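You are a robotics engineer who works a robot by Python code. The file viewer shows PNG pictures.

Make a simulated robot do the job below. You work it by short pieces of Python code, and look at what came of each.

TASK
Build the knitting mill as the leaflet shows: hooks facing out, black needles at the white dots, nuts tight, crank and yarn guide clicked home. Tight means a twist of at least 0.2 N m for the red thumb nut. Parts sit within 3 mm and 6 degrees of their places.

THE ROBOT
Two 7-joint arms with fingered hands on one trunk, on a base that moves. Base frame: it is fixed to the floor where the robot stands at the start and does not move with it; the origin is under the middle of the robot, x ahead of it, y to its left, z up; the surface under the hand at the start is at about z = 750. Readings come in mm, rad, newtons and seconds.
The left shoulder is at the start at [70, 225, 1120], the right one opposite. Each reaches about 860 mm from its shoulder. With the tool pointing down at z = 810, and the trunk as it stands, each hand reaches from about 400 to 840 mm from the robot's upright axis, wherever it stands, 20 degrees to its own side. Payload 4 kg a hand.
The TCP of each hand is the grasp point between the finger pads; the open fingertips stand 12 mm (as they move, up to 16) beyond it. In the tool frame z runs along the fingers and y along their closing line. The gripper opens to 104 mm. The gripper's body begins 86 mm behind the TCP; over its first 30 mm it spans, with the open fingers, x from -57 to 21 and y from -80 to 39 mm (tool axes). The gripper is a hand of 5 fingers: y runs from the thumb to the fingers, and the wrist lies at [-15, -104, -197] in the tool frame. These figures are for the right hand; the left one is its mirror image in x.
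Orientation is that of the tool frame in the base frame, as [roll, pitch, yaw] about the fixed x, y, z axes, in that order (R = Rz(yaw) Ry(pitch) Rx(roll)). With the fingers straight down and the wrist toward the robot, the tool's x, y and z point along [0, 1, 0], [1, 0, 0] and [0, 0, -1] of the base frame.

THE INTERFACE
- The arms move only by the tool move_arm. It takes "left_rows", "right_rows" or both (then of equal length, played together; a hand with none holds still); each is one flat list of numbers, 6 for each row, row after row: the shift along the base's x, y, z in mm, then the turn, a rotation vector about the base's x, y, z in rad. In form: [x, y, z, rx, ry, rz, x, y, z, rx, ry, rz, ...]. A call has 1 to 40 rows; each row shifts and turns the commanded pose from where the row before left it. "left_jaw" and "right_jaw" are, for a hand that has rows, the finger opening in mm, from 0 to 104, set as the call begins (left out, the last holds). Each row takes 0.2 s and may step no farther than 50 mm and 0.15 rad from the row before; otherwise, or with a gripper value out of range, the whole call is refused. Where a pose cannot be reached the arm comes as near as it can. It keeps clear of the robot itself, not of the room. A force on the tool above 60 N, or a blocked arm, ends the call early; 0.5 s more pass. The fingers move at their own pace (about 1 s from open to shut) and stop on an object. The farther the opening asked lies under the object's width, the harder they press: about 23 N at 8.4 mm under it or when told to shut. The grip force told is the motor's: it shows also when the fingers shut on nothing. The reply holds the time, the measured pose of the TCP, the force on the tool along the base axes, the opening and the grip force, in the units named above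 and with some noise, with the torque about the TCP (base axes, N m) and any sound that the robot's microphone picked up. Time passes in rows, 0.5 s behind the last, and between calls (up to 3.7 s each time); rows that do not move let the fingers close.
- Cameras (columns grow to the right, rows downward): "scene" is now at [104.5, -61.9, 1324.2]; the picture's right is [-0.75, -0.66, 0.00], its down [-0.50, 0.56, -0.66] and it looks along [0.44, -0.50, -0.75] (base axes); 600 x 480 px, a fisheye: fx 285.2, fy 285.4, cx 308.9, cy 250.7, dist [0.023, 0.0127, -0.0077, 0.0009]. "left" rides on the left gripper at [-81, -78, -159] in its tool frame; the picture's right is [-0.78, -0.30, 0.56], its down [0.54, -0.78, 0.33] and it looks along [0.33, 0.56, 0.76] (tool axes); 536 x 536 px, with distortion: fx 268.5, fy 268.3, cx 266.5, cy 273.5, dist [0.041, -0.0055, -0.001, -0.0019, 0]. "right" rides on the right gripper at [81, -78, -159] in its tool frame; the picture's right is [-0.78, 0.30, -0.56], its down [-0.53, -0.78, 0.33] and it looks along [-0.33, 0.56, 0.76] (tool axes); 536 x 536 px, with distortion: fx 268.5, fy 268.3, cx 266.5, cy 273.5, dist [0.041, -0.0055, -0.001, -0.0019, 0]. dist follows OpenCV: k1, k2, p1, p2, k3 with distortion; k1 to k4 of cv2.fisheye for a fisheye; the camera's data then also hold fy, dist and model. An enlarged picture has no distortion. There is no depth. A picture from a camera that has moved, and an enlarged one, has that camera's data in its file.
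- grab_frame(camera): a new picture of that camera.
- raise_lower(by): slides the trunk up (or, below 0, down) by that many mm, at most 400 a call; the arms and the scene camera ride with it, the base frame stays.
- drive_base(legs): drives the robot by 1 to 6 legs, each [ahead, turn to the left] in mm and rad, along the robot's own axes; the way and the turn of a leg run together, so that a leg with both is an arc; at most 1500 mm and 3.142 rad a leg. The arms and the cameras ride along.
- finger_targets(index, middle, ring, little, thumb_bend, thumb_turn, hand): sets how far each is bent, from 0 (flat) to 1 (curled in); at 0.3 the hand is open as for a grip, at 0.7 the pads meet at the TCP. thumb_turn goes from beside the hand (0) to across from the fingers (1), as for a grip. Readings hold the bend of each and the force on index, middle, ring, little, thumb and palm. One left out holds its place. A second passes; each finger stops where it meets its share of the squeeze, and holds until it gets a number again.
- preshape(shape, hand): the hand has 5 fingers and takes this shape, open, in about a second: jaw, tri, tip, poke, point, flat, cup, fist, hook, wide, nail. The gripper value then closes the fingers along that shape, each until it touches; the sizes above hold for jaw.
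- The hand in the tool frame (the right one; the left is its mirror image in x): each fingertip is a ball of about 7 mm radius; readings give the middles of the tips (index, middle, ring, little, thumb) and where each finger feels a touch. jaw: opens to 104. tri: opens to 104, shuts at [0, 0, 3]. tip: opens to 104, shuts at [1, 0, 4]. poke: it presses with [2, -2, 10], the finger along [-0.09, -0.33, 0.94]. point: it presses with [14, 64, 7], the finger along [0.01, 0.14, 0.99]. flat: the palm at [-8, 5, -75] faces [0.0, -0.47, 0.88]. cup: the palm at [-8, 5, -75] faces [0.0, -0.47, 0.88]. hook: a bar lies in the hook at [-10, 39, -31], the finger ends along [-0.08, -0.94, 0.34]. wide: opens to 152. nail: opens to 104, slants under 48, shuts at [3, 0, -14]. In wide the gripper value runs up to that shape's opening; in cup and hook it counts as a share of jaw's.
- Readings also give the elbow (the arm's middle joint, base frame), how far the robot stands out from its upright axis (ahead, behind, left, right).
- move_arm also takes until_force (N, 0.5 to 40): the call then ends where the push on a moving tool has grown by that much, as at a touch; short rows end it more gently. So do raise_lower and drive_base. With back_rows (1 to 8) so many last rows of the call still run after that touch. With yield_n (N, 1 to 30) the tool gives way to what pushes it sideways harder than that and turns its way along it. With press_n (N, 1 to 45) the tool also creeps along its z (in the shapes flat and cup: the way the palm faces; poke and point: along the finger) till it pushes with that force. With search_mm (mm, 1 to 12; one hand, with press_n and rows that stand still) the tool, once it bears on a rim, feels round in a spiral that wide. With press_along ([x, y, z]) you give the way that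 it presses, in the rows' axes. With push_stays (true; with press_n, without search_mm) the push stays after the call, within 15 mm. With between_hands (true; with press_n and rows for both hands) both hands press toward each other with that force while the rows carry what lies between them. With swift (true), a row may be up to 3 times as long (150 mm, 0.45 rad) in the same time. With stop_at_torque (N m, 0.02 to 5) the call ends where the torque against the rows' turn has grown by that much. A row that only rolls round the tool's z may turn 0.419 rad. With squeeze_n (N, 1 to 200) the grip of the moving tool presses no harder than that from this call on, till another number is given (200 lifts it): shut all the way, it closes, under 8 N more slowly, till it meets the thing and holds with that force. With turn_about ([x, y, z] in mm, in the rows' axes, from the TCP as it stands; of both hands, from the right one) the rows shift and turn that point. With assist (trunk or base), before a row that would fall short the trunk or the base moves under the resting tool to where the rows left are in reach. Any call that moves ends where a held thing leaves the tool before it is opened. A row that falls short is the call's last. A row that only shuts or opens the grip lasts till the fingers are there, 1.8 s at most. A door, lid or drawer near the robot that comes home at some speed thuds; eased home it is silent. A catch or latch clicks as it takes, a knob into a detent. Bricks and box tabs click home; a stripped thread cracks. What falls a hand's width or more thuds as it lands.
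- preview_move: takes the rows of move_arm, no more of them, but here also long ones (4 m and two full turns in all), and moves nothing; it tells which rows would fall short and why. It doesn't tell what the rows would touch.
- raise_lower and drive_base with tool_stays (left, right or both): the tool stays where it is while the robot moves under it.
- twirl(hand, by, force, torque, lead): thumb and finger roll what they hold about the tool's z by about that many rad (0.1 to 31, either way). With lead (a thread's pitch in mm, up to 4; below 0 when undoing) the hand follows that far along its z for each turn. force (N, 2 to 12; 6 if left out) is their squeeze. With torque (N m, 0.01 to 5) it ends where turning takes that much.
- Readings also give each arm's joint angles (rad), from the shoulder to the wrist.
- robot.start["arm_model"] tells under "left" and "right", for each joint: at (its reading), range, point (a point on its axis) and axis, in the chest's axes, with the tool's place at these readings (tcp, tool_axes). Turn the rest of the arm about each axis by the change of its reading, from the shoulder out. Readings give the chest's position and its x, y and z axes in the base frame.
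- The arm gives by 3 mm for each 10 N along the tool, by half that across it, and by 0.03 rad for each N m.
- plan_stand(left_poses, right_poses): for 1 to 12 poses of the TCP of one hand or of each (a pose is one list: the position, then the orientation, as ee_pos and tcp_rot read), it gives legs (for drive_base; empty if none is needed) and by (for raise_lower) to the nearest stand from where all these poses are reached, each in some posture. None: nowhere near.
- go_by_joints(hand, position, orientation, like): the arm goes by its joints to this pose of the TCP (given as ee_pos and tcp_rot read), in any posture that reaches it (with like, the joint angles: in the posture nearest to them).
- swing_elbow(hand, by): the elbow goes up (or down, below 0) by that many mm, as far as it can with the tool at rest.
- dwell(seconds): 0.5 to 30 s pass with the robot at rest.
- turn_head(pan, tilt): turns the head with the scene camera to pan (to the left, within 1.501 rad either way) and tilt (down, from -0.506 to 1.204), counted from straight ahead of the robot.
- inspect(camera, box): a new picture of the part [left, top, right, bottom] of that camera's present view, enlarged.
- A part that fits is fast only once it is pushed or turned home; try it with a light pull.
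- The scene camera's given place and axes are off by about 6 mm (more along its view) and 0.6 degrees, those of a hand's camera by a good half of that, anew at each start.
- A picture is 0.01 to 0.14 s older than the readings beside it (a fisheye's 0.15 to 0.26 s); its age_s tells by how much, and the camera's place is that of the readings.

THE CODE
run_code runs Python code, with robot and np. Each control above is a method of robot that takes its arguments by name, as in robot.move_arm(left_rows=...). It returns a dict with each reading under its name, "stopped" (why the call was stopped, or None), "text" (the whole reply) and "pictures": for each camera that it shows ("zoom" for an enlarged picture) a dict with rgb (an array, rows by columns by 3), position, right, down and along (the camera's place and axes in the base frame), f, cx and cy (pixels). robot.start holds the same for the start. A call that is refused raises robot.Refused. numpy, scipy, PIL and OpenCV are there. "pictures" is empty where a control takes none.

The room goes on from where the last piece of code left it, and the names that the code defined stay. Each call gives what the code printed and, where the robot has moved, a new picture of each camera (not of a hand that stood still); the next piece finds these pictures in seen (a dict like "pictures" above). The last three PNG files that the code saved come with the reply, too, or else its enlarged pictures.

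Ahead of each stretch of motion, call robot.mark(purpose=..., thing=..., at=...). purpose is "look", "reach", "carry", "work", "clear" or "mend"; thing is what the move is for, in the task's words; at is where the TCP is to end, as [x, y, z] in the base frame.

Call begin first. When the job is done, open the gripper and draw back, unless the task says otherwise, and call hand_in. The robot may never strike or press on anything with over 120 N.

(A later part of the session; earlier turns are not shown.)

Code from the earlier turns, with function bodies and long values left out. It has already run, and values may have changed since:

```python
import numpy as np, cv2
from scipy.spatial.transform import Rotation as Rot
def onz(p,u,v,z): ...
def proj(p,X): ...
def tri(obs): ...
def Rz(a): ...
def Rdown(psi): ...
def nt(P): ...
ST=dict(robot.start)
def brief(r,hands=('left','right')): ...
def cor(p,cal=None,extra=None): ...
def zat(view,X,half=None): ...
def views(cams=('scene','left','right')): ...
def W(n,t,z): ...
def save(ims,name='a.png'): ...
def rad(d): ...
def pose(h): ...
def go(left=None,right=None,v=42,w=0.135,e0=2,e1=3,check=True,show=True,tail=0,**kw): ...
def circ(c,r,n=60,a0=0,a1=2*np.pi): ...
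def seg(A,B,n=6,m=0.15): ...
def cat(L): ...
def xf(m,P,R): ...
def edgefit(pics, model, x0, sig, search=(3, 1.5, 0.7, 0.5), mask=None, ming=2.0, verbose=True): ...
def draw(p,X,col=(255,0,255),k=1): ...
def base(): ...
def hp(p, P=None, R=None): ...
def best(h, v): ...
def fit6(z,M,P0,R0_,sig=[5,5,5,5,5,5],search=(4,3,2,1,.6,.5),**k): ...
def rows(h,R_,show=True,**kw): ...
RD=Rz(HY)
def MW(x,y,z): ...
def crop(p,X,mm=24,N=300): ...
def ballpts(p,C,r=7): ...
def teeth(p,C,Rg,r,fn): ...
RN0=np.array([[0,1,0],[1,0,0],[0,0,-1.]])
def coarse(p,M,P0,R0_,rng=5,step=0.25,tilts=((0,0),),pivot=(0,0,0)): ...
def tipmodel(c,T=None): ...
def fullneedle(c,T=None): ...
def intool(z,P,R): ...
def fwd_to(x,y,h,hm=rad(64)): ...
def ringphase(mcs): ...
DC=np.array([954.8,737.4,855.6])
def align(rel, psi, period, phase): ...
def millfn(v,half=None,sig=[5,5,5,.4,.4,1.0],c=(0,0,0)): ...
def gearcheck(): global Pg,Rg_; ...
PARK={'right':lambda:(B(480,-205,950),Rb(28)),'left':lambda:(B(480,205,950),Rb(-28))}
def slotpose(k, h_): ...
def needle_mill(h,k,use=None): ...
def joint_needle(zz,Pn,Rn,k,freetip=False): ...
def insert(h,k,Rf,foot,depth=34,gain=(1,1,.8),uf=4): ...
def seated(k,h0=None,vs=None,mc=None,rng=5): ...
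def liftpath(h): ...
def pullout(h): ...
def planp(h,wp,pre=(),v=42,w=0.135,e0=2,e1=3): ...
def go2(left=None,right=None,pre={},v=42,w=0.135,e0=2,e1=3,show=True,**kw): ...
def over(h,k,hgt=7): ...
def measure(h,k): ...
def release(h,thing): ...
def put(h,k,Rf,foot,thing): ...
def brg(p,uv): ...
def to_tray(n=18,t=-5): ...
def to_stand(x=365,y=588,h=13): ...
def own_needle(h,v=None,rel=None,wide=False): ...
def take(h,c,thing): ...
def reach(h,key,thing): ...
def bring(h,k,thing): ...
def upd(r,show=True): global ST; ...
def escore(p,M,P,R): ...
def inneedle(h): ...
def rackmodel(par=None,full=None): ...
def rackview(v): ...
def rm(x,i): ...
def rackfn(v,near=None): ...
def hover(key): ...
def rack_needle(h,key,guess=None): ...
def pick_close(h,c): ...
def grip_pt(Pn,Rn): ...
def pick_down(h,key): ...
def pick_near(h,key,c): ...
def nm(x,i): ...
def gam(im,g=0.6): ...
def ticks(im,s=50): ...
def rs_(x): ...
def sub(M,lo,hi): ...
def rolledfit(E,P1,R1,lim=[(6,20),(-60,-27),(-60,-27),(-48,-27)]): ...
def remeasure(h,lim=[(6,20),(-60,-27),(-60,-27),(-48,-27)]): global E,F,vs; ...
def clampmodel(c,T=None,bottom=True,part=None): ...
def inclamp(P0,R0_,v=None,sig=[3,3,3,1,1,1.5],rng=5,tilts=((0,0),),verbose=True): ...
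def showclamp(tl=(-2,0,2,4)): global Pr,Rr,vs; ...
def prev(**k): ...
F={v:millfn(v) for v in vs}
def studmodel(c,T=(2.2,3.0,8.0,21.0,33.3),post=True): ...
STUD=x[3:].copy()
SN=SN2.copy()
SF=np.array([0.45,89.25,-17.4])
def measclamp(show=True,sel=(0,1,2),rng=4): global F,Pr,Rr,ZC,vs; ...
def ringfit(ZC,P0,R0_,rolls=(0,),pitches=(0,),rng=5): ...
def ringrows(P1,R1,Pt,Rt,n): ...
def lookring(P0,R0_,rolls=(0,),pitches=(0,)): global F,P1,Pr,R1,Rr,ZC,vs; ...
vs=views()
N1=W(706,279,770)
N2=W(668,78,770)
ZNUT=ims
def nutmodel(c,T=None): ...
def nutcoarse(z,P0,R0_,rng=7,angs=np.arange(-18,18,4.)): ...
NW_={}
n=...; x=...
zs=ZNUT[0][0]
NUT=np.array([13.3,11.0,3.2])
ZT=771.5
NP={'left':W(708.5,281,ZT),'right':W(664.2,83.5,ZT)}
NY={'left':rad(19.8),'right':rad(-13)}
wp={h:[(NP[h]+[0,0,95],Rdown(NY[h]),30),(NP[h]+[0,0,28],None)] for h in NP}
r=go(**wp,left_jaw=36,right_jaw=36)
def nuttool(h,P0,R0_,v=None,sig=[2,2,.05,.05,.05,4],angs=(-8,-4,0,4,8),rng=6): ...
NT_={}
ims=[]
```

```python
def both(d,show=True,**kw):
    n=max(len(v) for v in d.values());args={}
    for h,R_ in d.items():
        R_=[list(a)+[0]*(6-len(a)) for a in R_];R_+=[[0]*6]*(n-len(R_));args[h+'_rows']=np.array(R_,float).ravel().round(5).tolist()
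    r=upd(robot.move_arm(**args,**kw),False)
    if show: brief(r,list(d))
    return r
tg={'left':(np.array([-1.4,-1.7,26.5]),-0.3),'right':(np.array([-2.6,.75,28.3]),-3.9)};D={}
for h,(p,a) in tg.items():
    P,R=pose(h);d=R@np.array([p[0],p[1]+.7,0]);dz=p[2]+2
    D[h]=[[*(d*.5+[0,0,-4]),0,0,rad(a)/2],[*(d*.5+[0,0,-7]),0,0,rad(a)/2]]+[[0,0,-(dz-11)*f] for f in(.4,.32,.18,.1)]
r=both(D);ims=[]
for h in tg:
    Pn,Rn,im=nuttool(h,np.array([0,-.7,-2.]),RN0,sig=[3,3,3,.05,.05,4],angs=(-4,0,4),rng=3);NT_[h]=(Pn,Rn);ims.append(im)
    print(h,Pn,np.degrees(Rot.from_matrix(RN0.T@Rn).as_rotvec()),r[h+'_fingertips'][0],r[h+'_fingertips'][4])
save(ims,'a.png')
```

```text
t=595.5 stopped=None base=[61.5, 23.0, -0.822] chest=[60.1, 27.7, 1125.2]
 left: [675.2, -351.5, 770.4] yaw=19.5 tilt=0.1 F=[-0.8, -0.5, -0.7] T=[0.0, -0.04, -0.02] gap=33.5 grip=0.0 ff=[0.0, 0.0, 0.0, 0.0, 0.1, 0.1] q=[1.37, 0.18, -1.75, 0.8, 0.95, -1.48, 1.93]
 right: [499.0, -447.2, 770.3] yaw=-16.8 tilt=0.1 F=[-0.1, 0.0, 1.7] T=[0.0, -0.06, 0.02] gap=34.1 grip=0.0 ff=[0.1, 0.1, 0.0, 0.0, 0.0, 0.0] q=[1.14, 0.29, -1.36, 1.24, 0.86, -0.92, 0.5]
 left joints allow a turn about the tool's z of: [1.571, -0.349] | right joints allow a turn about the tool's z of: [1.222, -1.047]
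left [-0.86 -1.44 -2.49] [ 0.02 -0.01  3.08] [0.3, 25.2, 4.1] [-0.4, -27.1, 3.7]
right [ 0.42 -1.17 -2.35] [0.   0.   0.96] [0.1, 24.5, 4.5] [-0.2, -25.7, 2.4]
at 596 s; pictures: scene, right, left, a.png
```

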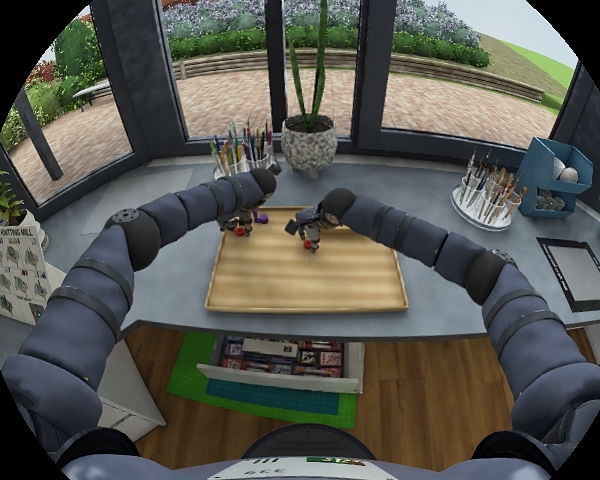

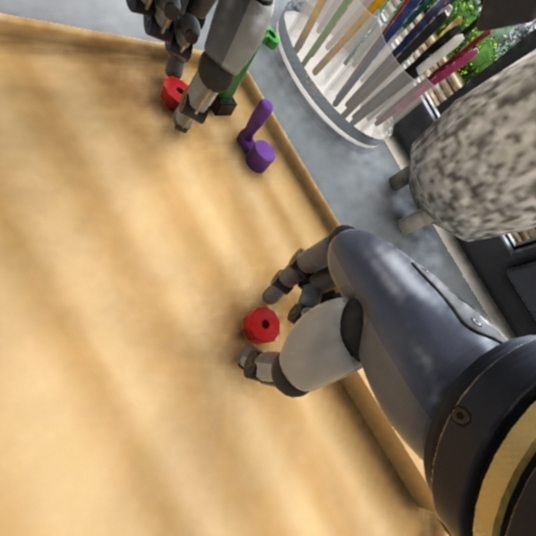

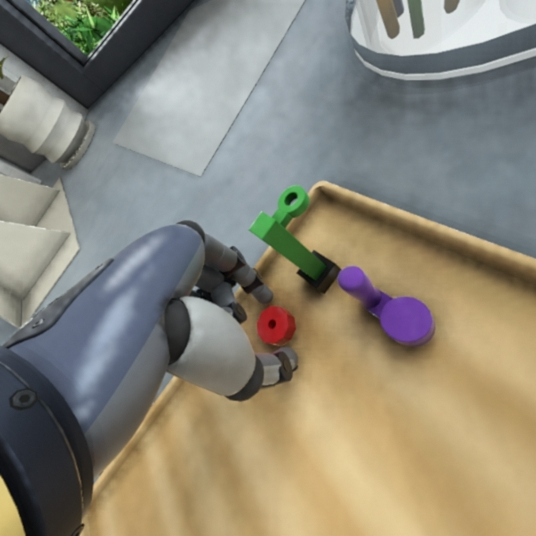

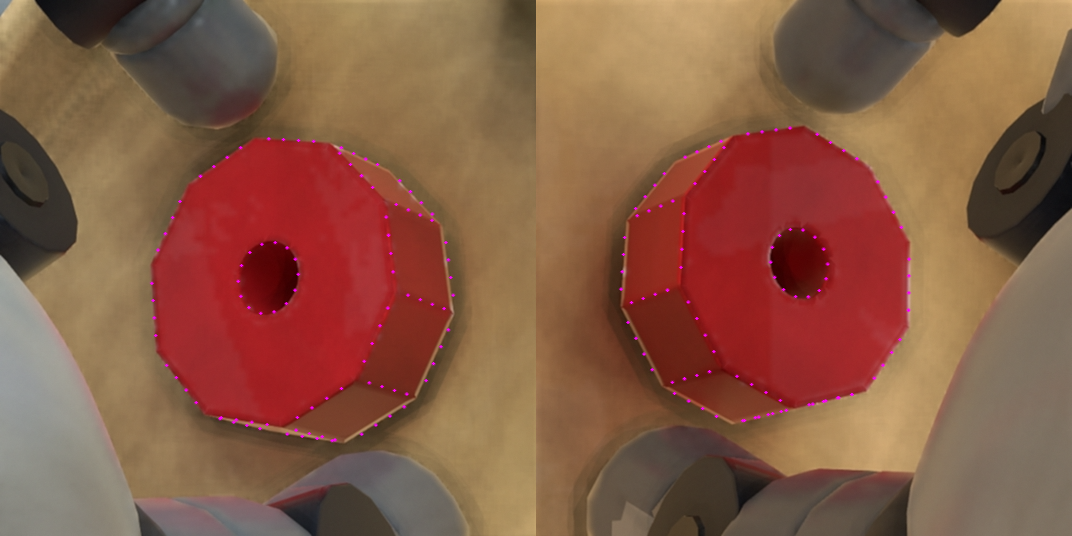

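```python
vs=views();GZ=[cor(zat(vs[0],W(760,255,790),25)),cor(zat(vs[1],W(760,255,790),110)),cor(zat(vs[2],W(760,255,790),70))]
GZ2=[cor(zat(vs[1],W(763,283,800),55)),cor(zat(vs[1],W(763,232,775),55)),cor(zat(vs[2],W(763,232,775),30))]
r=both({h:[[0,0,0]]*3 for h in tg},left_jaw=0,right_jaw=0,squeeze_n=8)
for h in tg: print(h,r[h+'_fingertips'][0],r[h+'_fingertips'][4],r[h+'_touch'][0],r[h+'_touch'][4])
ok=all(min(r[h+'_finger forces'][0],r[h+'_finger forces'][4])>4 for h in tg)
if ok:
    robot.mark(purpose='carry',thing='red thumb nuts',at=PARK['right']()[0].tolist())
    r=go2(left=[(pose('left')[0]+W(-10,0,95),None,30),PARK['left']()],right=liftpath('right'),pre={h:[[0,0,3],[0,0,7]] for h in tg},v=34,w=0.125);ims=[]
    for h in tg:
        Pn,Rn,im=nuttool(h,*NT_[h],sig=[3,3,1,4,4,4],angs=(-6,-3,0,3,6),rng=3);NT_[h]=(Pn,Rn);ims.append(im)
        print(h,Pn,np.degrees(Rot.from_matrix(RN0.T@Rn).as_rotvec()),r[h+'_fingertips'][0],r[h+'_fingertips'][4])
    save(ims,'a.png')
save([z['rgb'] for z in GZ2],'b.png')
```

```text
t=597.2 stopped=None base=[61.5, 23.0, -0.822] chest=[60.2, 27.9, 1125.2]
 left: [675.4, -351.2, 770.5] yaw=19.5 tilt=0.1 F=[0.2, -0.8, -0.4] T=[0.0, 0.0, 0.04] gap=19.2 grip=8.1 ff=[7.6, 0.1, 0.1, 0.1, 7.5, 0.1] q=[1.37, 0.18, -1.75, 0.8, 0.95, -1.48, 1.93]
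 right: [499.1, -447.1, 770.5] yaw=-16.8 tilt=0.2 F=[-1.3, -0.1, 0.4] T=[-0.02, -0.02, -0.01] gap=21.8 grip=3.3 ff=[3.7, 0.0, 0.0, 0.1, 3.6, 0.1] q=[1.14, 0.29, -1.36, 1.24, 0.86, -0.92, 0.5]
 left joints allow a turn about the tool's z of: [1.571, -0.349] | right joints allow a turn about the tool's z of: [1.222, -1.047]
left [-0.2, 17.5, 3.5] [-1.2, -17.6, 3.1] [-1.2, 12.6, 4.2] [0.4, -12.8, 2.9]
right [0.2, 17.6, 4.0] [0.7, -18.8, 3.0] [-1.0, 12.7, 4.4] [-1.2, -13.2, 3.8]
at 597 s; pictures: scene, right, left, b.png
```

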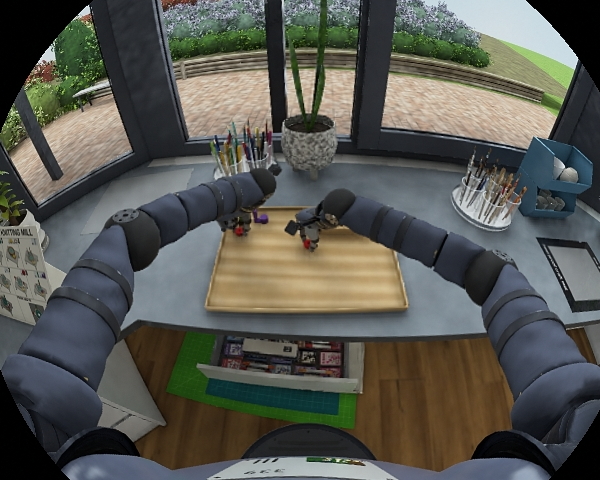

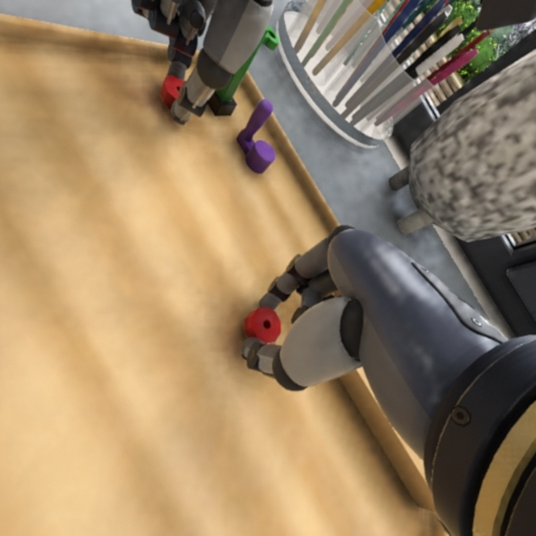

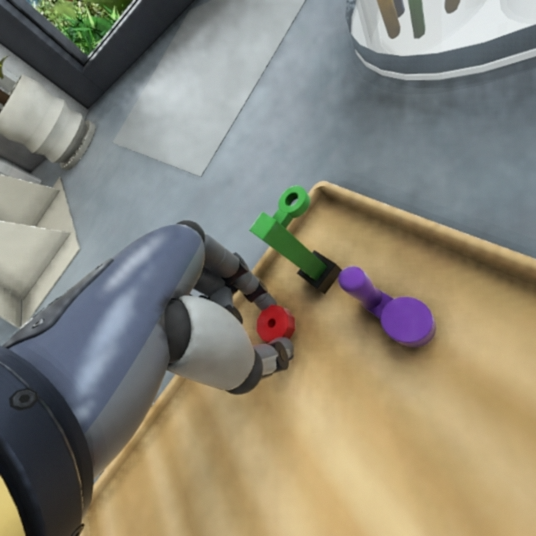

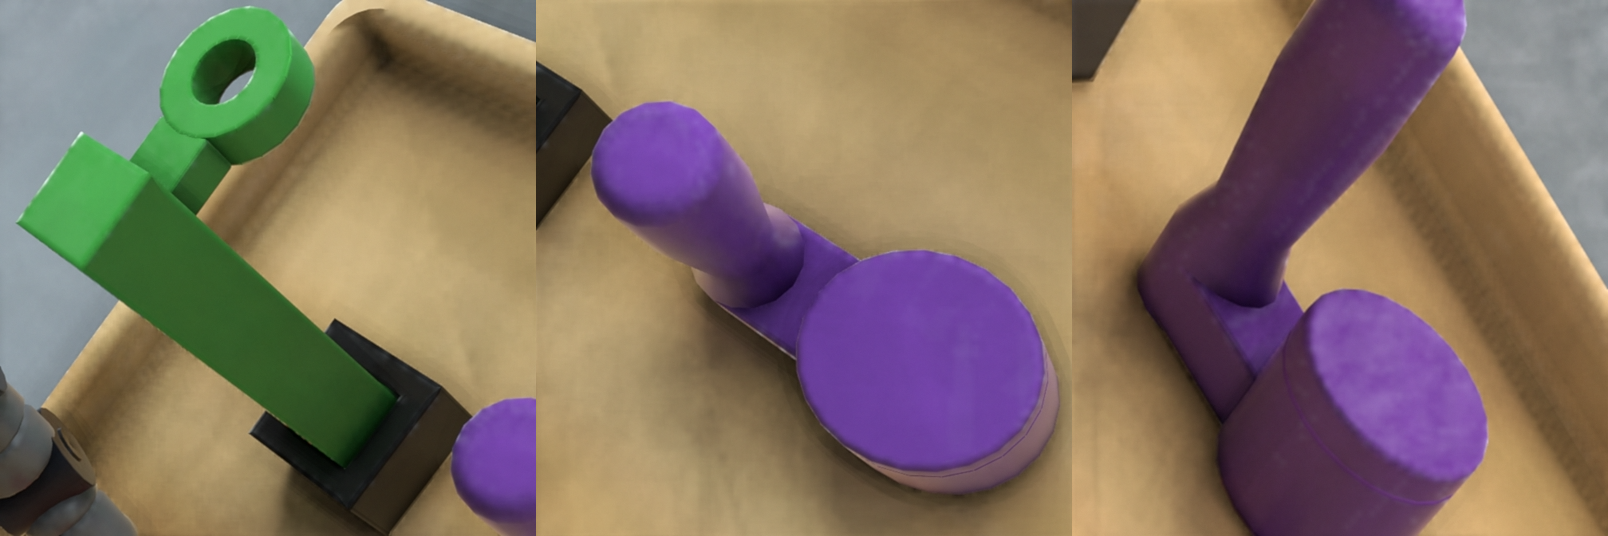

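```python
robot.mark(purpose='carry',thing='red thumb nuts',at=PARK['right']()[0].tolist())
r=go2(left=[(pose('left')[0]+W(-10,0,95),None,30),PARK['left']()],right=liftpath('right'),pre={h:[[0,0,0.3],[0,0,2],[0,0,7]] for h in tg},v=34,w=0.125,right_jaw=0,squeeze_n=8);ims=[]
for h in tg:
    Pn,Rn,im=nuttool(h,*NT_[h],sig=[3,3,1,4,4,4],angs=(-6,-3,0,3,6),rng=3);NT_[h]=(Pn,Rn);ims.append(im)
    print(h,Pn,np.degrees(Rot.from_matrix(RN0.T@Rn).as_rotvec()),r[h+'_fingertips'][0],r[h+'_fingertips'][4])
save(ims,'a.png')
```

```text
t=601.9 stopped=None base=[61.5, 23.0, -0.822] chest=[59.6, 30.1, 1122.3]
 left: [535.1, -186.4, 952.6] yaw=-75.4 tilt=0.1 F=[-0.1, 0.3, 0.0] T=[-0.03, -0.01, 0.02] gap=18.8 grip=8.0 ff=[7.4, 0.1, 0.0, 0.0, 7.5, 0.1] q=[1.75, 1.16, -1.68, 2.19, 1.3, -1.03, 0.63]
 right: [236.5, -463.8, 950.1] yaw=-19.0 tilt=0.3 F=[0.8, -0.4, 0.2] T=[0.01, 0.02, -0.02] gap=19.8 grip=3.3 ff=[3.0, 0.0, 0.0, 0.0, 3.1, 0.0] q=[1.3, 1.13, -1.16, 2.18, 1.24, -1.22, 0.56]
 left joints allow a turn about the tool's z of: [3.491, -2.618] | right joints allow a turn about the tool's z of: [2.618, -3.491]
left [-0.68 -0.08 -1.85] [ 0.03  3.51 -1.04] [-0.2, 17.5, 3.5] [-1.2, -17.6, 3.1]
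right [-1.64 -0.11 -1.36] [ 1.62  2.05 -0.9 ] [0.2, 17.6, 4.0] [1.2, -19.1, 3.1]
at 602 s; pictures: scene, right, left, a.png
```

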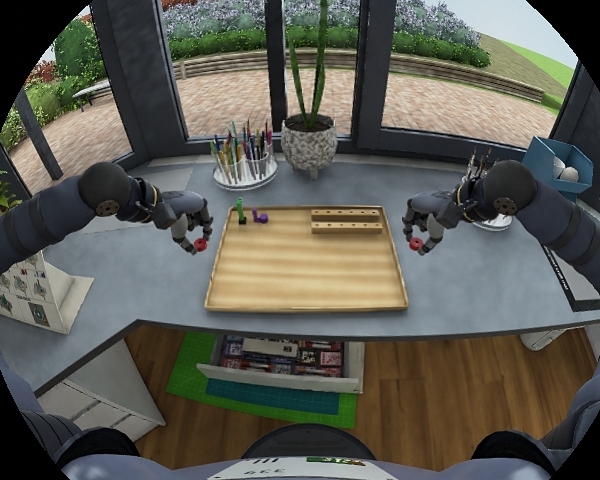

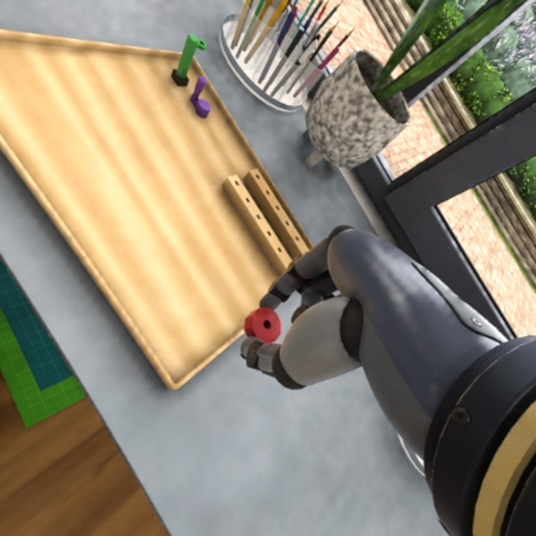

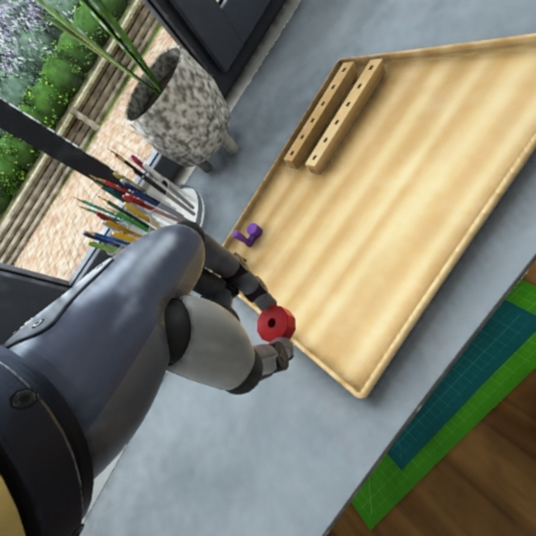

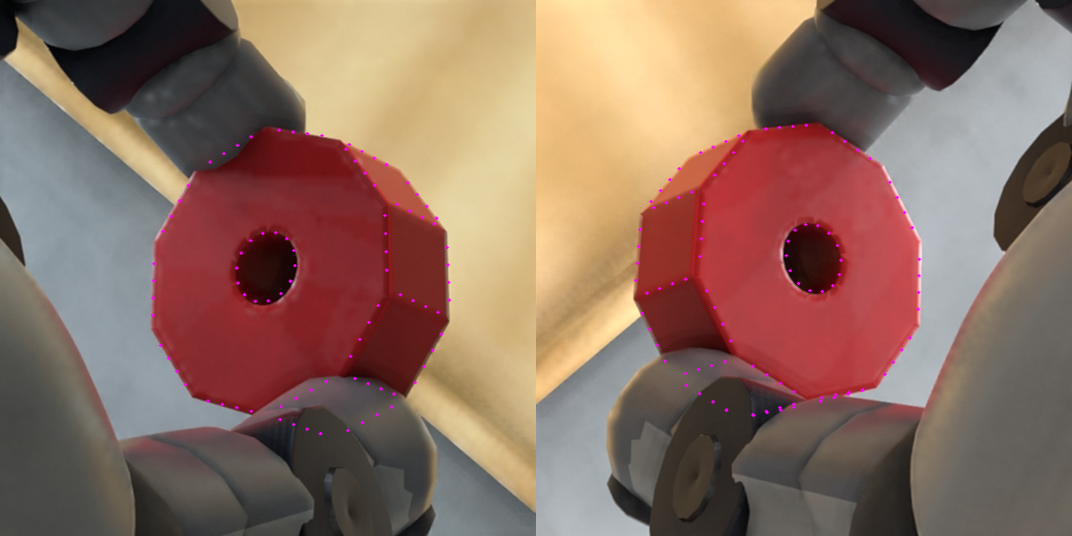

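```python
brief(ST);print(base())
ims=[]
for h in ('left','right'):
    Pn,Rn,im=nuttool(h,*NT_[h],sig=[3,3,1,4,4,4],angs=(-6,-3,0,3,6),rng=3);NT_[h]=(Pn,Rn);ims.append(im)
    print(h,Pn,np.degrees(Rot.from_matrix(RN0.T@Rn).as_rotvec()),ST[h+'_fingertips'][0],ST[h+'_fingertips'][4],ST[h+'_touch'])
save(ims,'a.png')
```

```text
t=601.9 stopped=None base=[61.5, 23.0, -0.822] chest=[59.6, 30.1, 1122.3]
 left: [535.1, -186.4, 952.6] yaw=-75.4 tilt=0.1 F=[-0.1, 0.3, 0.0] T=[-0.03, -0.01, 0.02] gap=18.8 grip=8.0 ff=[7.4, 0.1, 0.0, 0.0, 7.5, 0.1] q=[1.75, 1.16, -1.68, 2.19, 1.3, -1.03, 0.63]
 right: [236.5, -463.8, 950.1] yaw=-19.0 tilt=0.3 F=[0.8, -0.4, 0.2] T=[0.01, 0.02, -0.02] gap=19.8 grip=3.3 ff=[3.0, 0.0, 0.0, 0.0, 3.1, 0.0] q=[1.3, 1.13, -1.16, 2.18, 1.24, -1.22, 0.56]
[59.6  30.1  -0.82]
left [-0.55 -0.05 -1.46] [ 0.26  1.44 -1.26] [-0.2, 17.5, 3.5] [-1.2, -17.6, 3.1] [[-1.4, 13.4, 4.0], None, None, None, [1.4, -12.3, 3.5]]
right [-1.81  0.08 -0.99] [ 1.55  1.94 -0.73] [0.2, 17.6, 4.0] [1.2, -19.1, 3.1] [[-2.0, 12.8, 4.0], None, None, None, [-1.7, -14.1, 2.7]]
at 602 s; pictures: a.png
```

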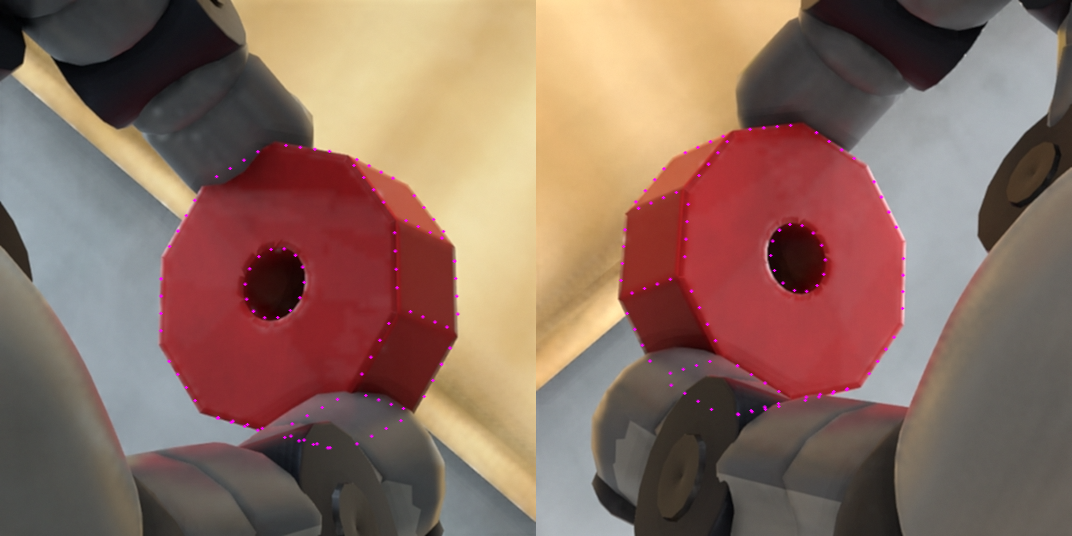

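```python
robot.mark(purpose='carry',thing='red thumb nuts',at=MW(*(SN+[0,0,14])).tolist())
to_stand(x=380,y=588,h=10)
ims=[]
for h in ('left','right'):
    Pn,Rn,im=nuttool(h,*NT_[h],sig=[3,3,1,4,4,4],angs=(-6,-3,0,3,6),rng=3);NT_[h]=(Pn,Rn);ims.append(im)
    print(h,Pn,np.degrees(Rot.from_matrix(RN0.T@Rn).as_rotvec()),ST[h+'_fingertips'][0],ST[h+'_fingertips'][4],ST[h+'_finger forces'])
save(ims,'a.png')
for h,S_,ys in(('right',SN,(0,-30,-60,-80)),('left',SF,(-20,-50,-80,-100))):
    for y in ys:
        print(h,y,end=' ');prev(**{h:[(MW(*(S_+[0,0,80])),Rdown(rad(ys[0]))),(MW(*(S_+[0,0,5])),None),(MW(*(S_+[0,0,2])),Rdown(rad(y)))]})
```

```text
at stand [376.6, 581.0, 1121.9] 10.0 None
left [-0.24 -0.58 -2.02] [ 0.22  0.4  -2.42] [-0.2, 17.5, 3.5] [-1.2, -17.6, 3.1] [7.0, 0.0, 0.0, 0.0, 7.0, 0.0]
right [-1.64 -0.46 -3.28] [ 0.55  1.05 -0.02] [0.2, 17.6, 4.0] [1.2, -19.1, 3.1] [3.1, 0.0, 0.0, 0.0, 3.0, 0.1]
right 0 every row is in reach
right -30 every row is in reach
right -60 every row is in reach
right -80 every row is in reach
left -20 every row is in reach
left -50 every row is in reach
left -80 every row is in reach
left -100 left hand would fall short: row 19, 20 (row 19: joint 4 at its end (1 is at the shoulder); short by 1.0 mm and 0.07 rad; no clear posture reaches the last pose from here; it does with the base 100.0 mm ahead and 0.0 to the left; it does with the tool turned by [0.297, -0.436, 0.0] rad about the base axes; with assist the robot looks for a place from which the rows are in reach)
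at 612 s; pictures: scene, right, left, a.png
```

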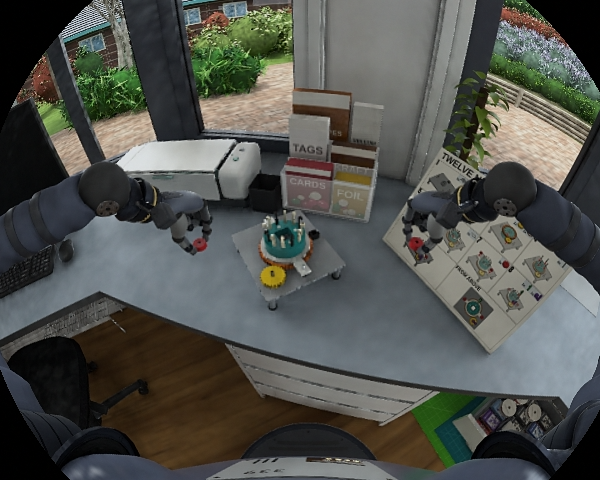

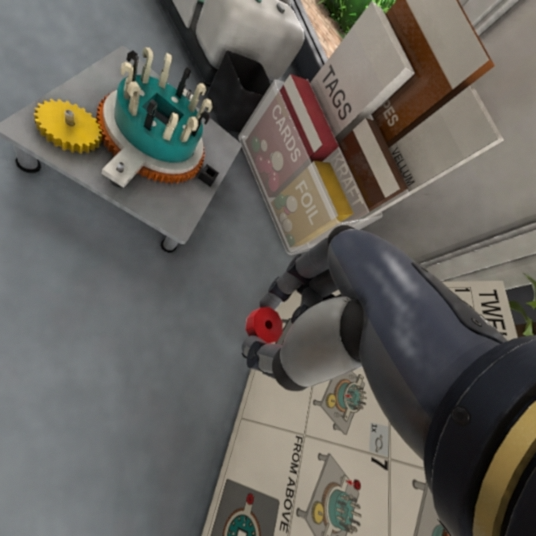

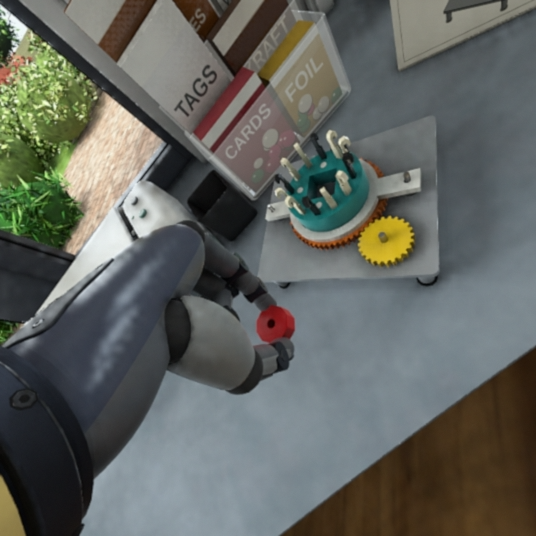

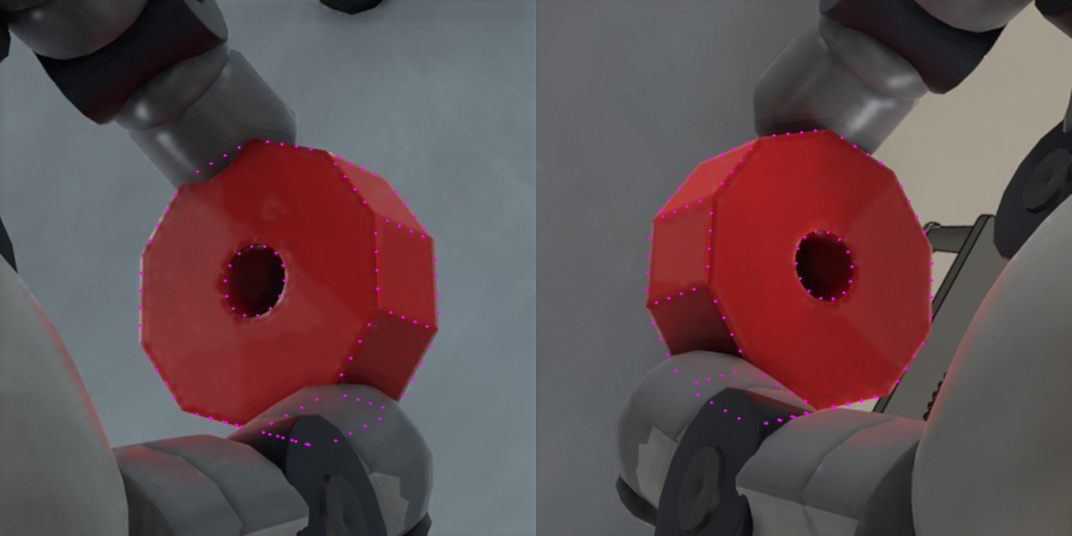

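```python
NH_=15.8
def nutover(h,S_,y):
    R=Rdown(rad(y));Pt=MW(*(S_+[0,0,4.5+NH_]))+[-0.7,0,0]-R@NT_[h][0]
    r=go(**{h:[(Pt+[0,0,62],R,30),(Pt,None)]},v=34,w=0.12,e1=4);print(r[h+'_fingertips'][0],r[h+'_fingertips'][4])
def nutmeas(h,S_,use=(0,1,2)):
    global vs,F,ZU
    vs=views();F={v:millfn(v) for v in vs};print('reg',[(F[v].Pd-DC).round(1).tolist() for v in vs])
    v=vs[1] if h=='left' else vs[2];Pn,Rn,im=nuttool(h,*NT_[h],v=v,sig=[3,3,1,3,3,4],angs=(-6,-3,0,3,6),rng=3)
    P,R=best(h,v);f=F[v];P0=f.Rd.T@(P+R@Pn-f.Pd);R0_=f.Rd.T@R@Rn;print('by hand',P0-S_,'in tool',Pn)
    ZU=[F[v](zat(v,MW(*(P0+[0,0,-14])),{'s':25,'l':30,'r':30}[v[0]]+(18 if v[0]==h[0] else 0))) for v in vs];zs=[ZU[i] for i in use]
    cs=[nutcoarse(z,P0,R0_,4,(0,)) for z in zs];P1,e=tri([(z,*proj(z,c[1])) for z,c in zip(zs,cs)]);print('coarse',P1-S_,e)
    Ms=[nutmodel(R0_.T@(z['position']-P1)) for z in zs]
    m=lambda x,i: xf(Ms[i],x[:3],Rot.from_rotvec(rad(x[3:])).as_matrix()@R0_)
    x=edgefit(zs,m,np.r_[P1,0,0,0],[2,2,2,2,2,4],search=(1.2,.8,.5,.4),ming=1,verbose=False)
    P1=x[:3];R1=Rot.from_rotvec(rad(x[3:])).as_matrix()@R0_;mouth=P1+R1@[0,0,-NH_]-S_
    print('mouth - stud',mouth.round(2),'axis tilt deg',np.degrees(R1[:2,2]).round(2))
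    ims=[]
    for z in ZU:
        c=crop(z,P1+[0,0,-13],27,520);ims.append(draw(c,np.vstack([xf(nutmodel(R1.T@(z['position']-P1)),P1,R1)[0],xf(studmodel(z['position']-S_,STUD,False),S_,np.eye(3))[0][:14]])))
    save(ims,'a.png');NT_[h]=(R.T@(f.Pd+f.Rd@P1-P),R.T@f.Rd@R1);print('in tool',NT_[h][0])
    return mouth,R1
robot.mark(purpose='carry',thing='red thumb nut',at=MW(*(SN+[0,0,14])).tolist())
nutover('right',SN,-20)
mouth,R1=nutmeas('right',SN)
```

```text
t=615.3 stopped=None base=[375.5, 577.9, 0.168] chest=[377.0, 580.5, 1122.4]
 right: [885.0, 681.2, 853.9] yaw=-20.0 tilt=0.3 F=[0.4, -0.1, 1.0] T=[-0.01, -0.04, 0.02] gap=22.1 grip=3.6 ff=[3.1, 0.0, 0.1, 0.1, 3.1, 0.0] q=[1.48, 0.16, -1.69, 1.71, 0.9, -1.78, 2.06]
 right joints allow a turn about the tool's z of: [1.222, -4.538]
[-0.2, 17.4, 3.8] [-0.6, -19.4, 3.2]
reg [[-8.7, 2.9, 1.5], [-0.3, 0.9, 0.8], [0.5, 0.4, 0.4]]
by hand [-0.97 -2.29 18.15] in tool [-2.57 -0.14 -2.1 ]
coarse [ 1.41 -1.45 18.37] [2.61 1.19 1.44]
mouth - stud [-0.41 -2.02  2.71] axis tilt deg [0.91 0.27]
in tool [-2.67  0.74 -2.44]
at 615 s; pictures: scene, right, a.png
```

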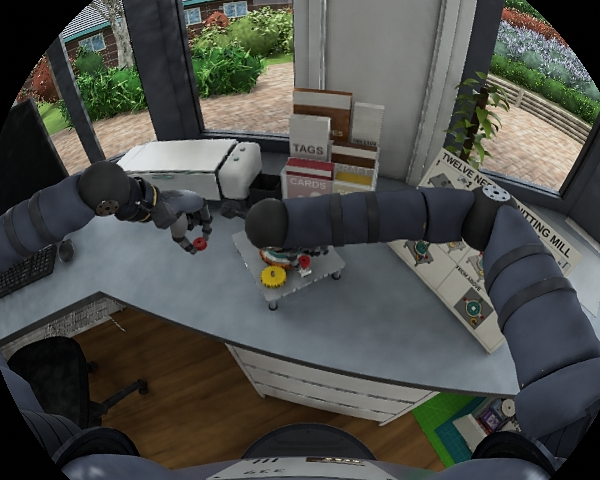

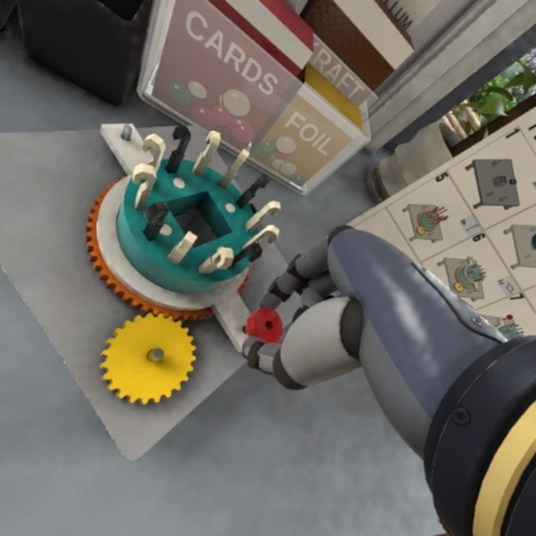

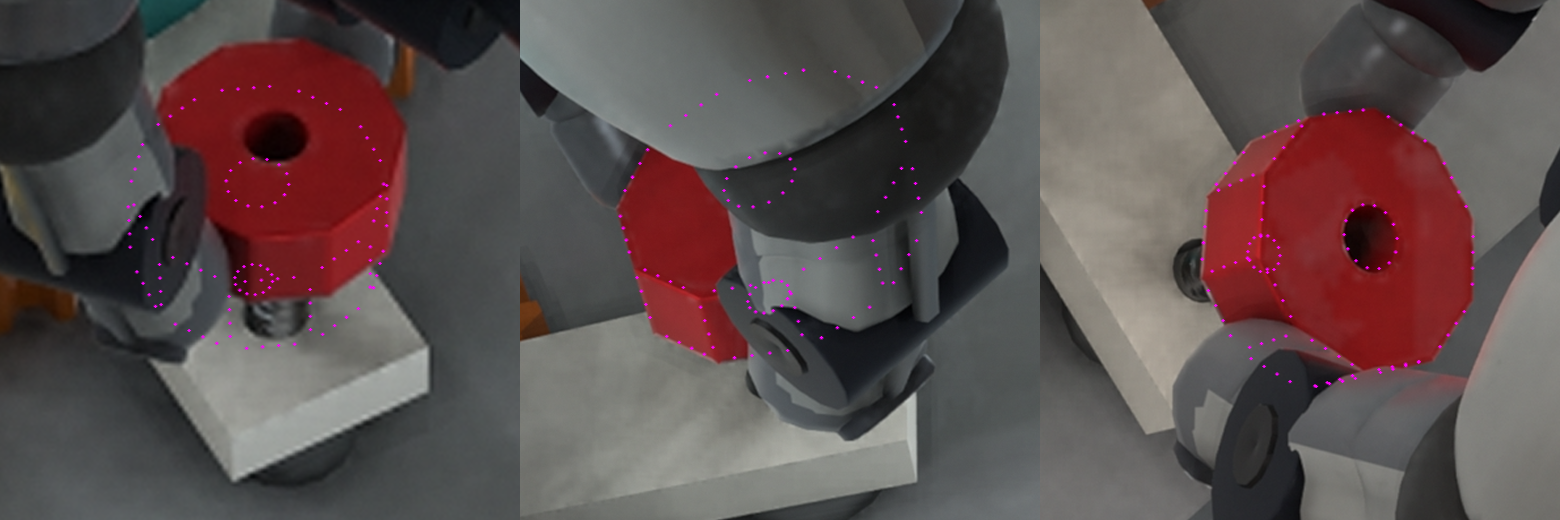

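```python
RING_P=np.array([0.25,0.0,-29.2]);RING_R=Rz(np.pi/2-rad(.3))
def earmodel(c,s):
    M=clampmodel(RING_R.T@(c-RING_P));m=(M[0][:,0]*s>61)&(np.hypot(M[0][:,0]-s*89.45,M[0][:,1])>5)
    return xf((M[0][m],M[1][m]),RING_P,RING_R)
def nutmeas(h,S_,use=(0,1,2),new=True,P0=None):
    global vs,F,ZU
    if new: vs=views()
    v=vs[1] if h=='left' else vs[2];f=millfn(v);print('reg',(f.Pd-DC).round(1));s=np.sign(S_[1])
    Pn,Rn,im=nuttool(h,*NT_[h],v=v,sig=[3,3,1,3,3,4],angs=np.arange(-18,18,3.),rng=4)
    P,R=best(h,v);P0=f.Rd.T@(P+R@Pn-f.Pd);R0_=f.Rd.T@R@Rn;print('by hand',P0-S_,'in tool',Pn)
    ZU=[];ims=[]
    for w in vs:
        z=cor(zat(w,MW(*(S_+[0,-s*4,-4])),{'s':25,'l':30,'r':30}[w[0]]+(22 if w[0]==h[0] else 0)))
        if w==v: o=f(z) if False else dict(z,position=f.Rd.T@(z['position']-f.Pd),**{k:f.Rd.T@z[k] for k in('right','down','along')})
        else: o=dict(z,position=RD.T@(z['position']-DC-[-1,0,0]),**{k:RD.T@z[k] for k in('right','down','along')})
        M=earmodel(o['position'],s);C=S_+[0,0,-12];Mc=(M[0]-C,M[1]);P1,_,sc=coarse(o,Mc,C,np.eye(3),4,.25)
        x=edgefit([o],lambda x,i:(M[0]+o['right']*x[0]+o['down']*x[1],M[1]),[(P1-C)@o['right'],(P1-C)@o['down']],[1,1],search=(.8,.5,.4),ming=1,verbose=False)
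        o['position']=o['position']-o['right']*x[0]-o['down']*x[1];print(w,'ear shift',x.round(2),round(sc,2));ZU.append(o)
    zs=[ZU[i] for i in use];Ms=[nutmodel(R0_.T@(z['position']-P0)) for z in zs];P1=P0
    m=lambda x,i: xf(Ms[i],x[:3],Rot.from_rotvec(rad(x[3:])).as_matrix()@R0_)
    x=edgefit(zs,m,np.r_[P1,0,0,0],[2,2,2,2,2,4],search=(2,1.2,.8,.5,.4),ming=1,verbose=False)
    P1=x[:3];R1=Rot.from_rotvec(rad(x[3:])).as_matrix()@R0_;hole=RING_P+RING_R@[s*89.45,0,0]
    mouth=P1+R1@[0,0,-NH_]-S_
    print('mouth - stud',mouth.round(2),'axis tilt deg',np.degrees(R1[:2,2]).round(2),'top above ear',(P1[2]-RING_P[2]).round(2),'ear hole - stud',(hole-S_).round(2))
    for z in ZU:
        c=crop(z,S_+[0,-s*3,0],32,560);ims.append(draw(c,np.vstack([xf(nutmodel(R1.T@(z['position']-P1)),P1,R1)[0],earmodel(z['position'],s)[0],circ(S_+[0,0,-11.8],3,16)[0]])))
    save(ims,'a.png');NT_[h]=(R.T@(f.Pd+f.Rd@P1-P),R.T@f.Rd@R1);print('in tool',NT_[h][0])
    return mouth,R1
mouth,R1=nutmeas('right',SN,new=False)
```

```text
reg [0.4 0.4 0.5]
by hand [-0.5  -2.39 17.43] in tool [-2.88  0.12 -1.56]
s216 ear shift [0.17 0.21] 2.53
l216 ear shift [-0.51 -0.26] 2.58
r216 ear shift [-0.27 -0.35] 2.68
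mouth - stud [-1.3  -1.19  4.42] axis tilt deg [ 0.89 -1.5 ] top above ear 32.06 ear hole - stud [ -0.52   0.22 -11.84]
in tool [-1.91  0.05 -4.34]
at 615 s; pictures: a.png
```

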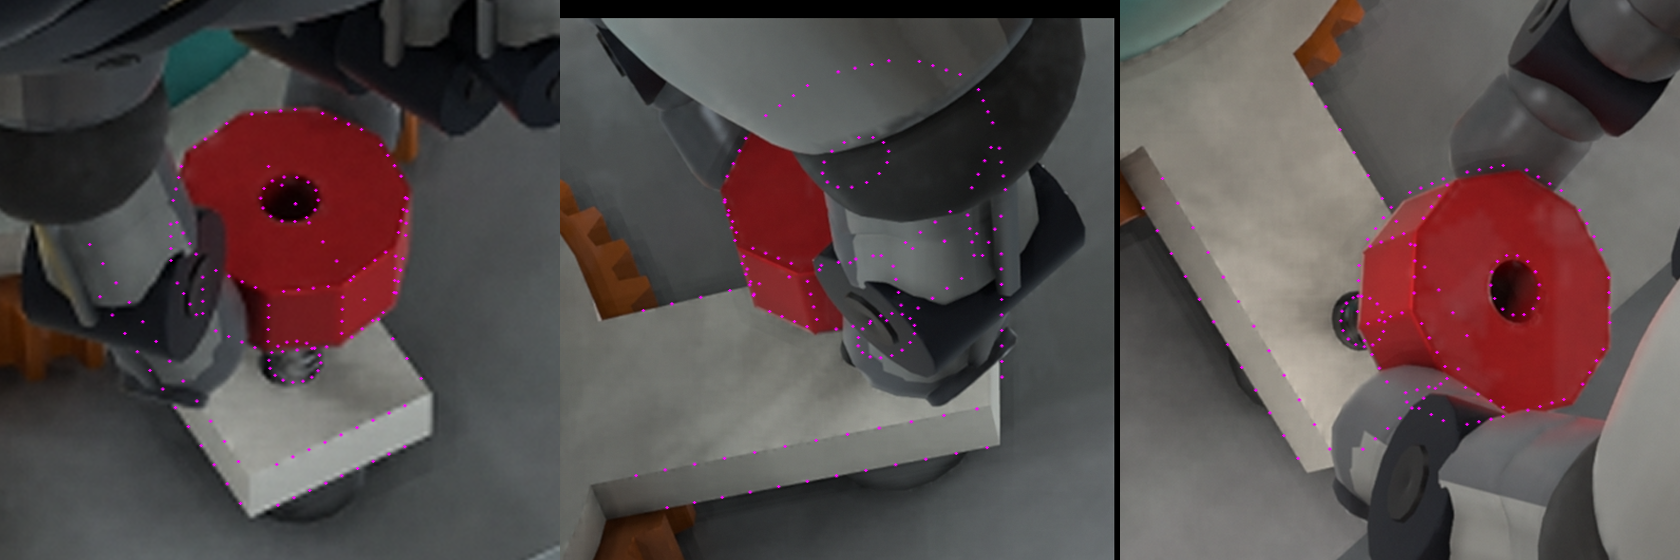

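```python
P0=pose('right')[0];d=RD@np.array([.9,1.5,0])
r=rows('right',[d*.6+[0,0,-.3],d*.4+[0,0,-.7]]+[[0,0,-1]]*11,until_force=2.5);print(P0-pose('right')[0],r['right_fingertips'],r.get('right_touch'))
mouth,R1=nutmeas('right',SN)
```

```text
t=618.2 stopped=None base=[375.5, 577.9, 0.168] chest=[376.9, 580.8, 1122.3]
 right: [888.2, 683.0, 844.3] yaw=-20.0 tilt=0.2 F=[-0.3, 1.4, 1.5] T=[0.0, 0.0, 0.03] gap=21.4 grip=4.2 ff=[2.8, 0.1, 0.0, 0.1, 3.2, 0.1] q=[1.46, 0.15, -1.7, 1.69, 0.87, -1.76, 2.06]
 right joints allow a turn about the tool's z of: [1.396, -4.363]
[-3.2 -1.8  9.6] [[-0.2, 16.3, 2.1], [-8.1, -4.0, -54.8], [-25.3, -5.3, -61.3], [-35.8, -6.8, -68.2], [0.9, -17.2, 3.1]] [[-0.9, 12.4, 2.8], None, None, None, [-2.1, -12.7, 2.4]]
reg [-0.4  1.5 -0.5]
by hand [ 0.86 -0.06  8.14] in tool [-3.94 -0.31 -2.12]
s217 ear shift [-0.12  0.11] 2.39
l217 ear shift [-2.17  0.2 ] 2.27
r217 ear shift [-0.14 -0.15] 2.17
mouth - stud [ 0.9   0.21 -8.36] axis tilt deg [-1.59 -0.66] top above ear 19.28 ear hole - stud [ -0.52   0.22 -11.84]
in tool [-3.67 -0.62 -1.42]
at 618 s; pictures: scene, right, a.png
```

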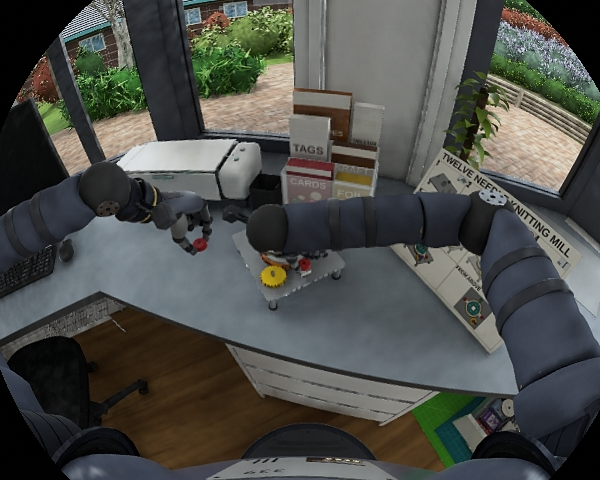

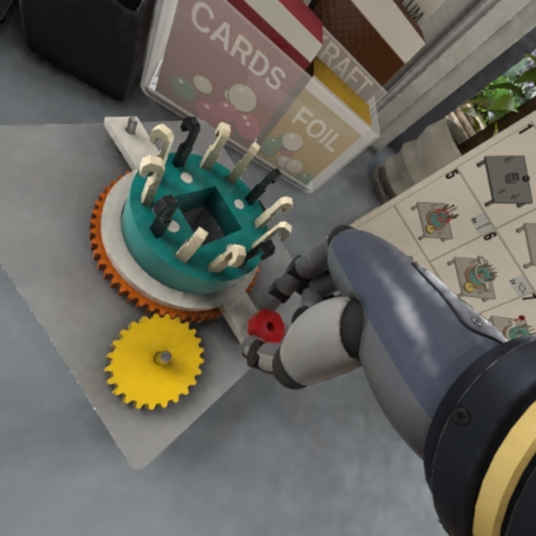

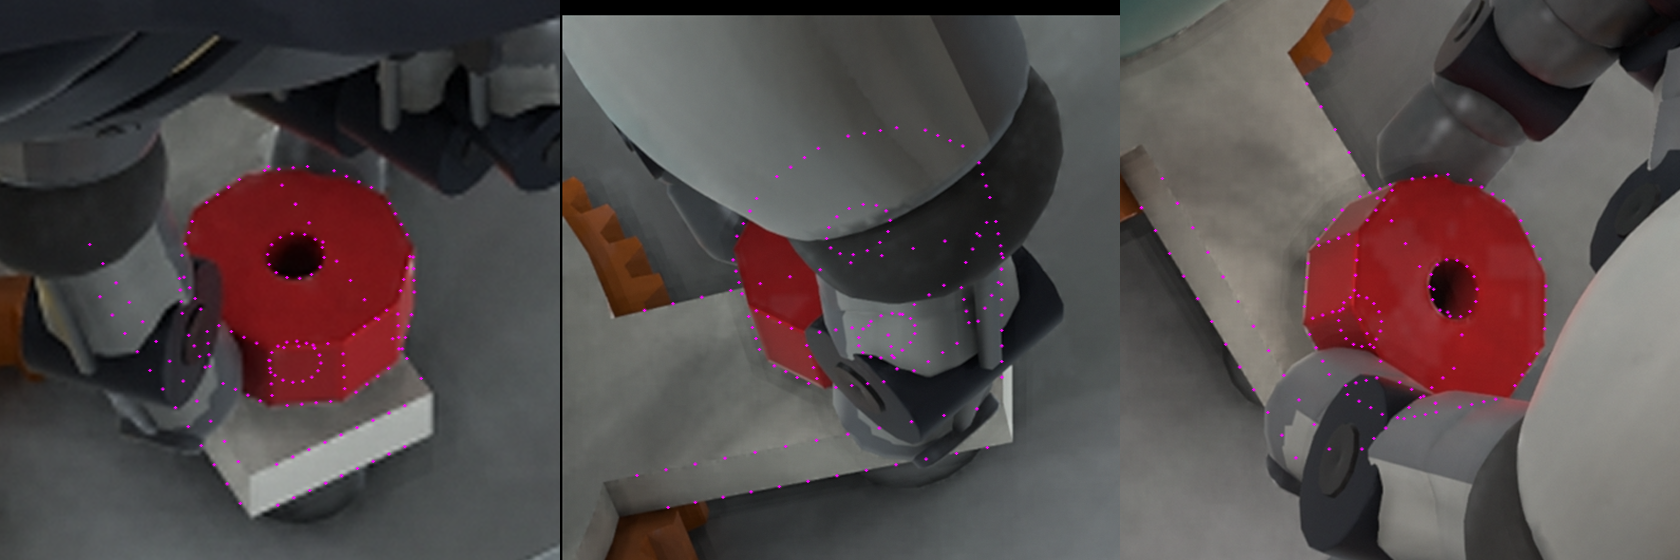

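```python
robot.mark(purpose='work',thing='red thumb nut',at=MW(*(SN+[0,0,2])).tolist())
P,R=pose('right');d=R@np.array([-3.8,0.1,0])
r=rows('right',[[0,0,0],d*.5,d*.5],jaw=29);print(r['right_fingertips'])
NT_['right']=(np.array([0,-.5,-1.5]),NT_['right'][1]);mouth,R1=nutmeas('right',SN)
```

```text
t=619.9 stopped=None base=[375.5, 577.9, 0.168] chest=[377.0, 579.3, 1123.2]
 right: [887.6, 677.9, 844.4] yaw=-20.1 tilt=0.3 F=[-0.3, -0.3, 0.3] T=[0.02, 0.03, 0.01] gap=29.9 grip=0.0 ff=[0.0, 0.0, 0.1, 0.0, 0.2, 0.0] q=[1.46, 0.16, -1.7, 1.7, 0.87, -1.76, 2.07]
 right joints allow a turn about the tool's z of: [1.222, -4.538]
[[-0.1, 21.9, 4.1], [-9.3, -3.8, -49.8], [-25.0, -5.5, -57.9], [-36.1, -8.5, -62.8], [1.6, -22.0, 3.0]]
reg [ 0.3 -0.2  0.1]
by hand [-0.06  0.25  8.61] in tool [ 0.94 -1.49 -3.19]
s218 ear shift [-0.17  0.05] 2.32
l218 ear shift [-3.17  0.44] 2.11
r218 ear shift [-2.65 -4.33] 2.27
mouth - stud [-0.12 -1.41 -6.18] axis tilt deg [-1.43 -0.27] top above ear 21.46 ear hole - stud [ -0.52   0.22 -11.84]
in tool [-0.33 -2.75 -4.22]
at 620 s; pictures: scene, right, a.png
```

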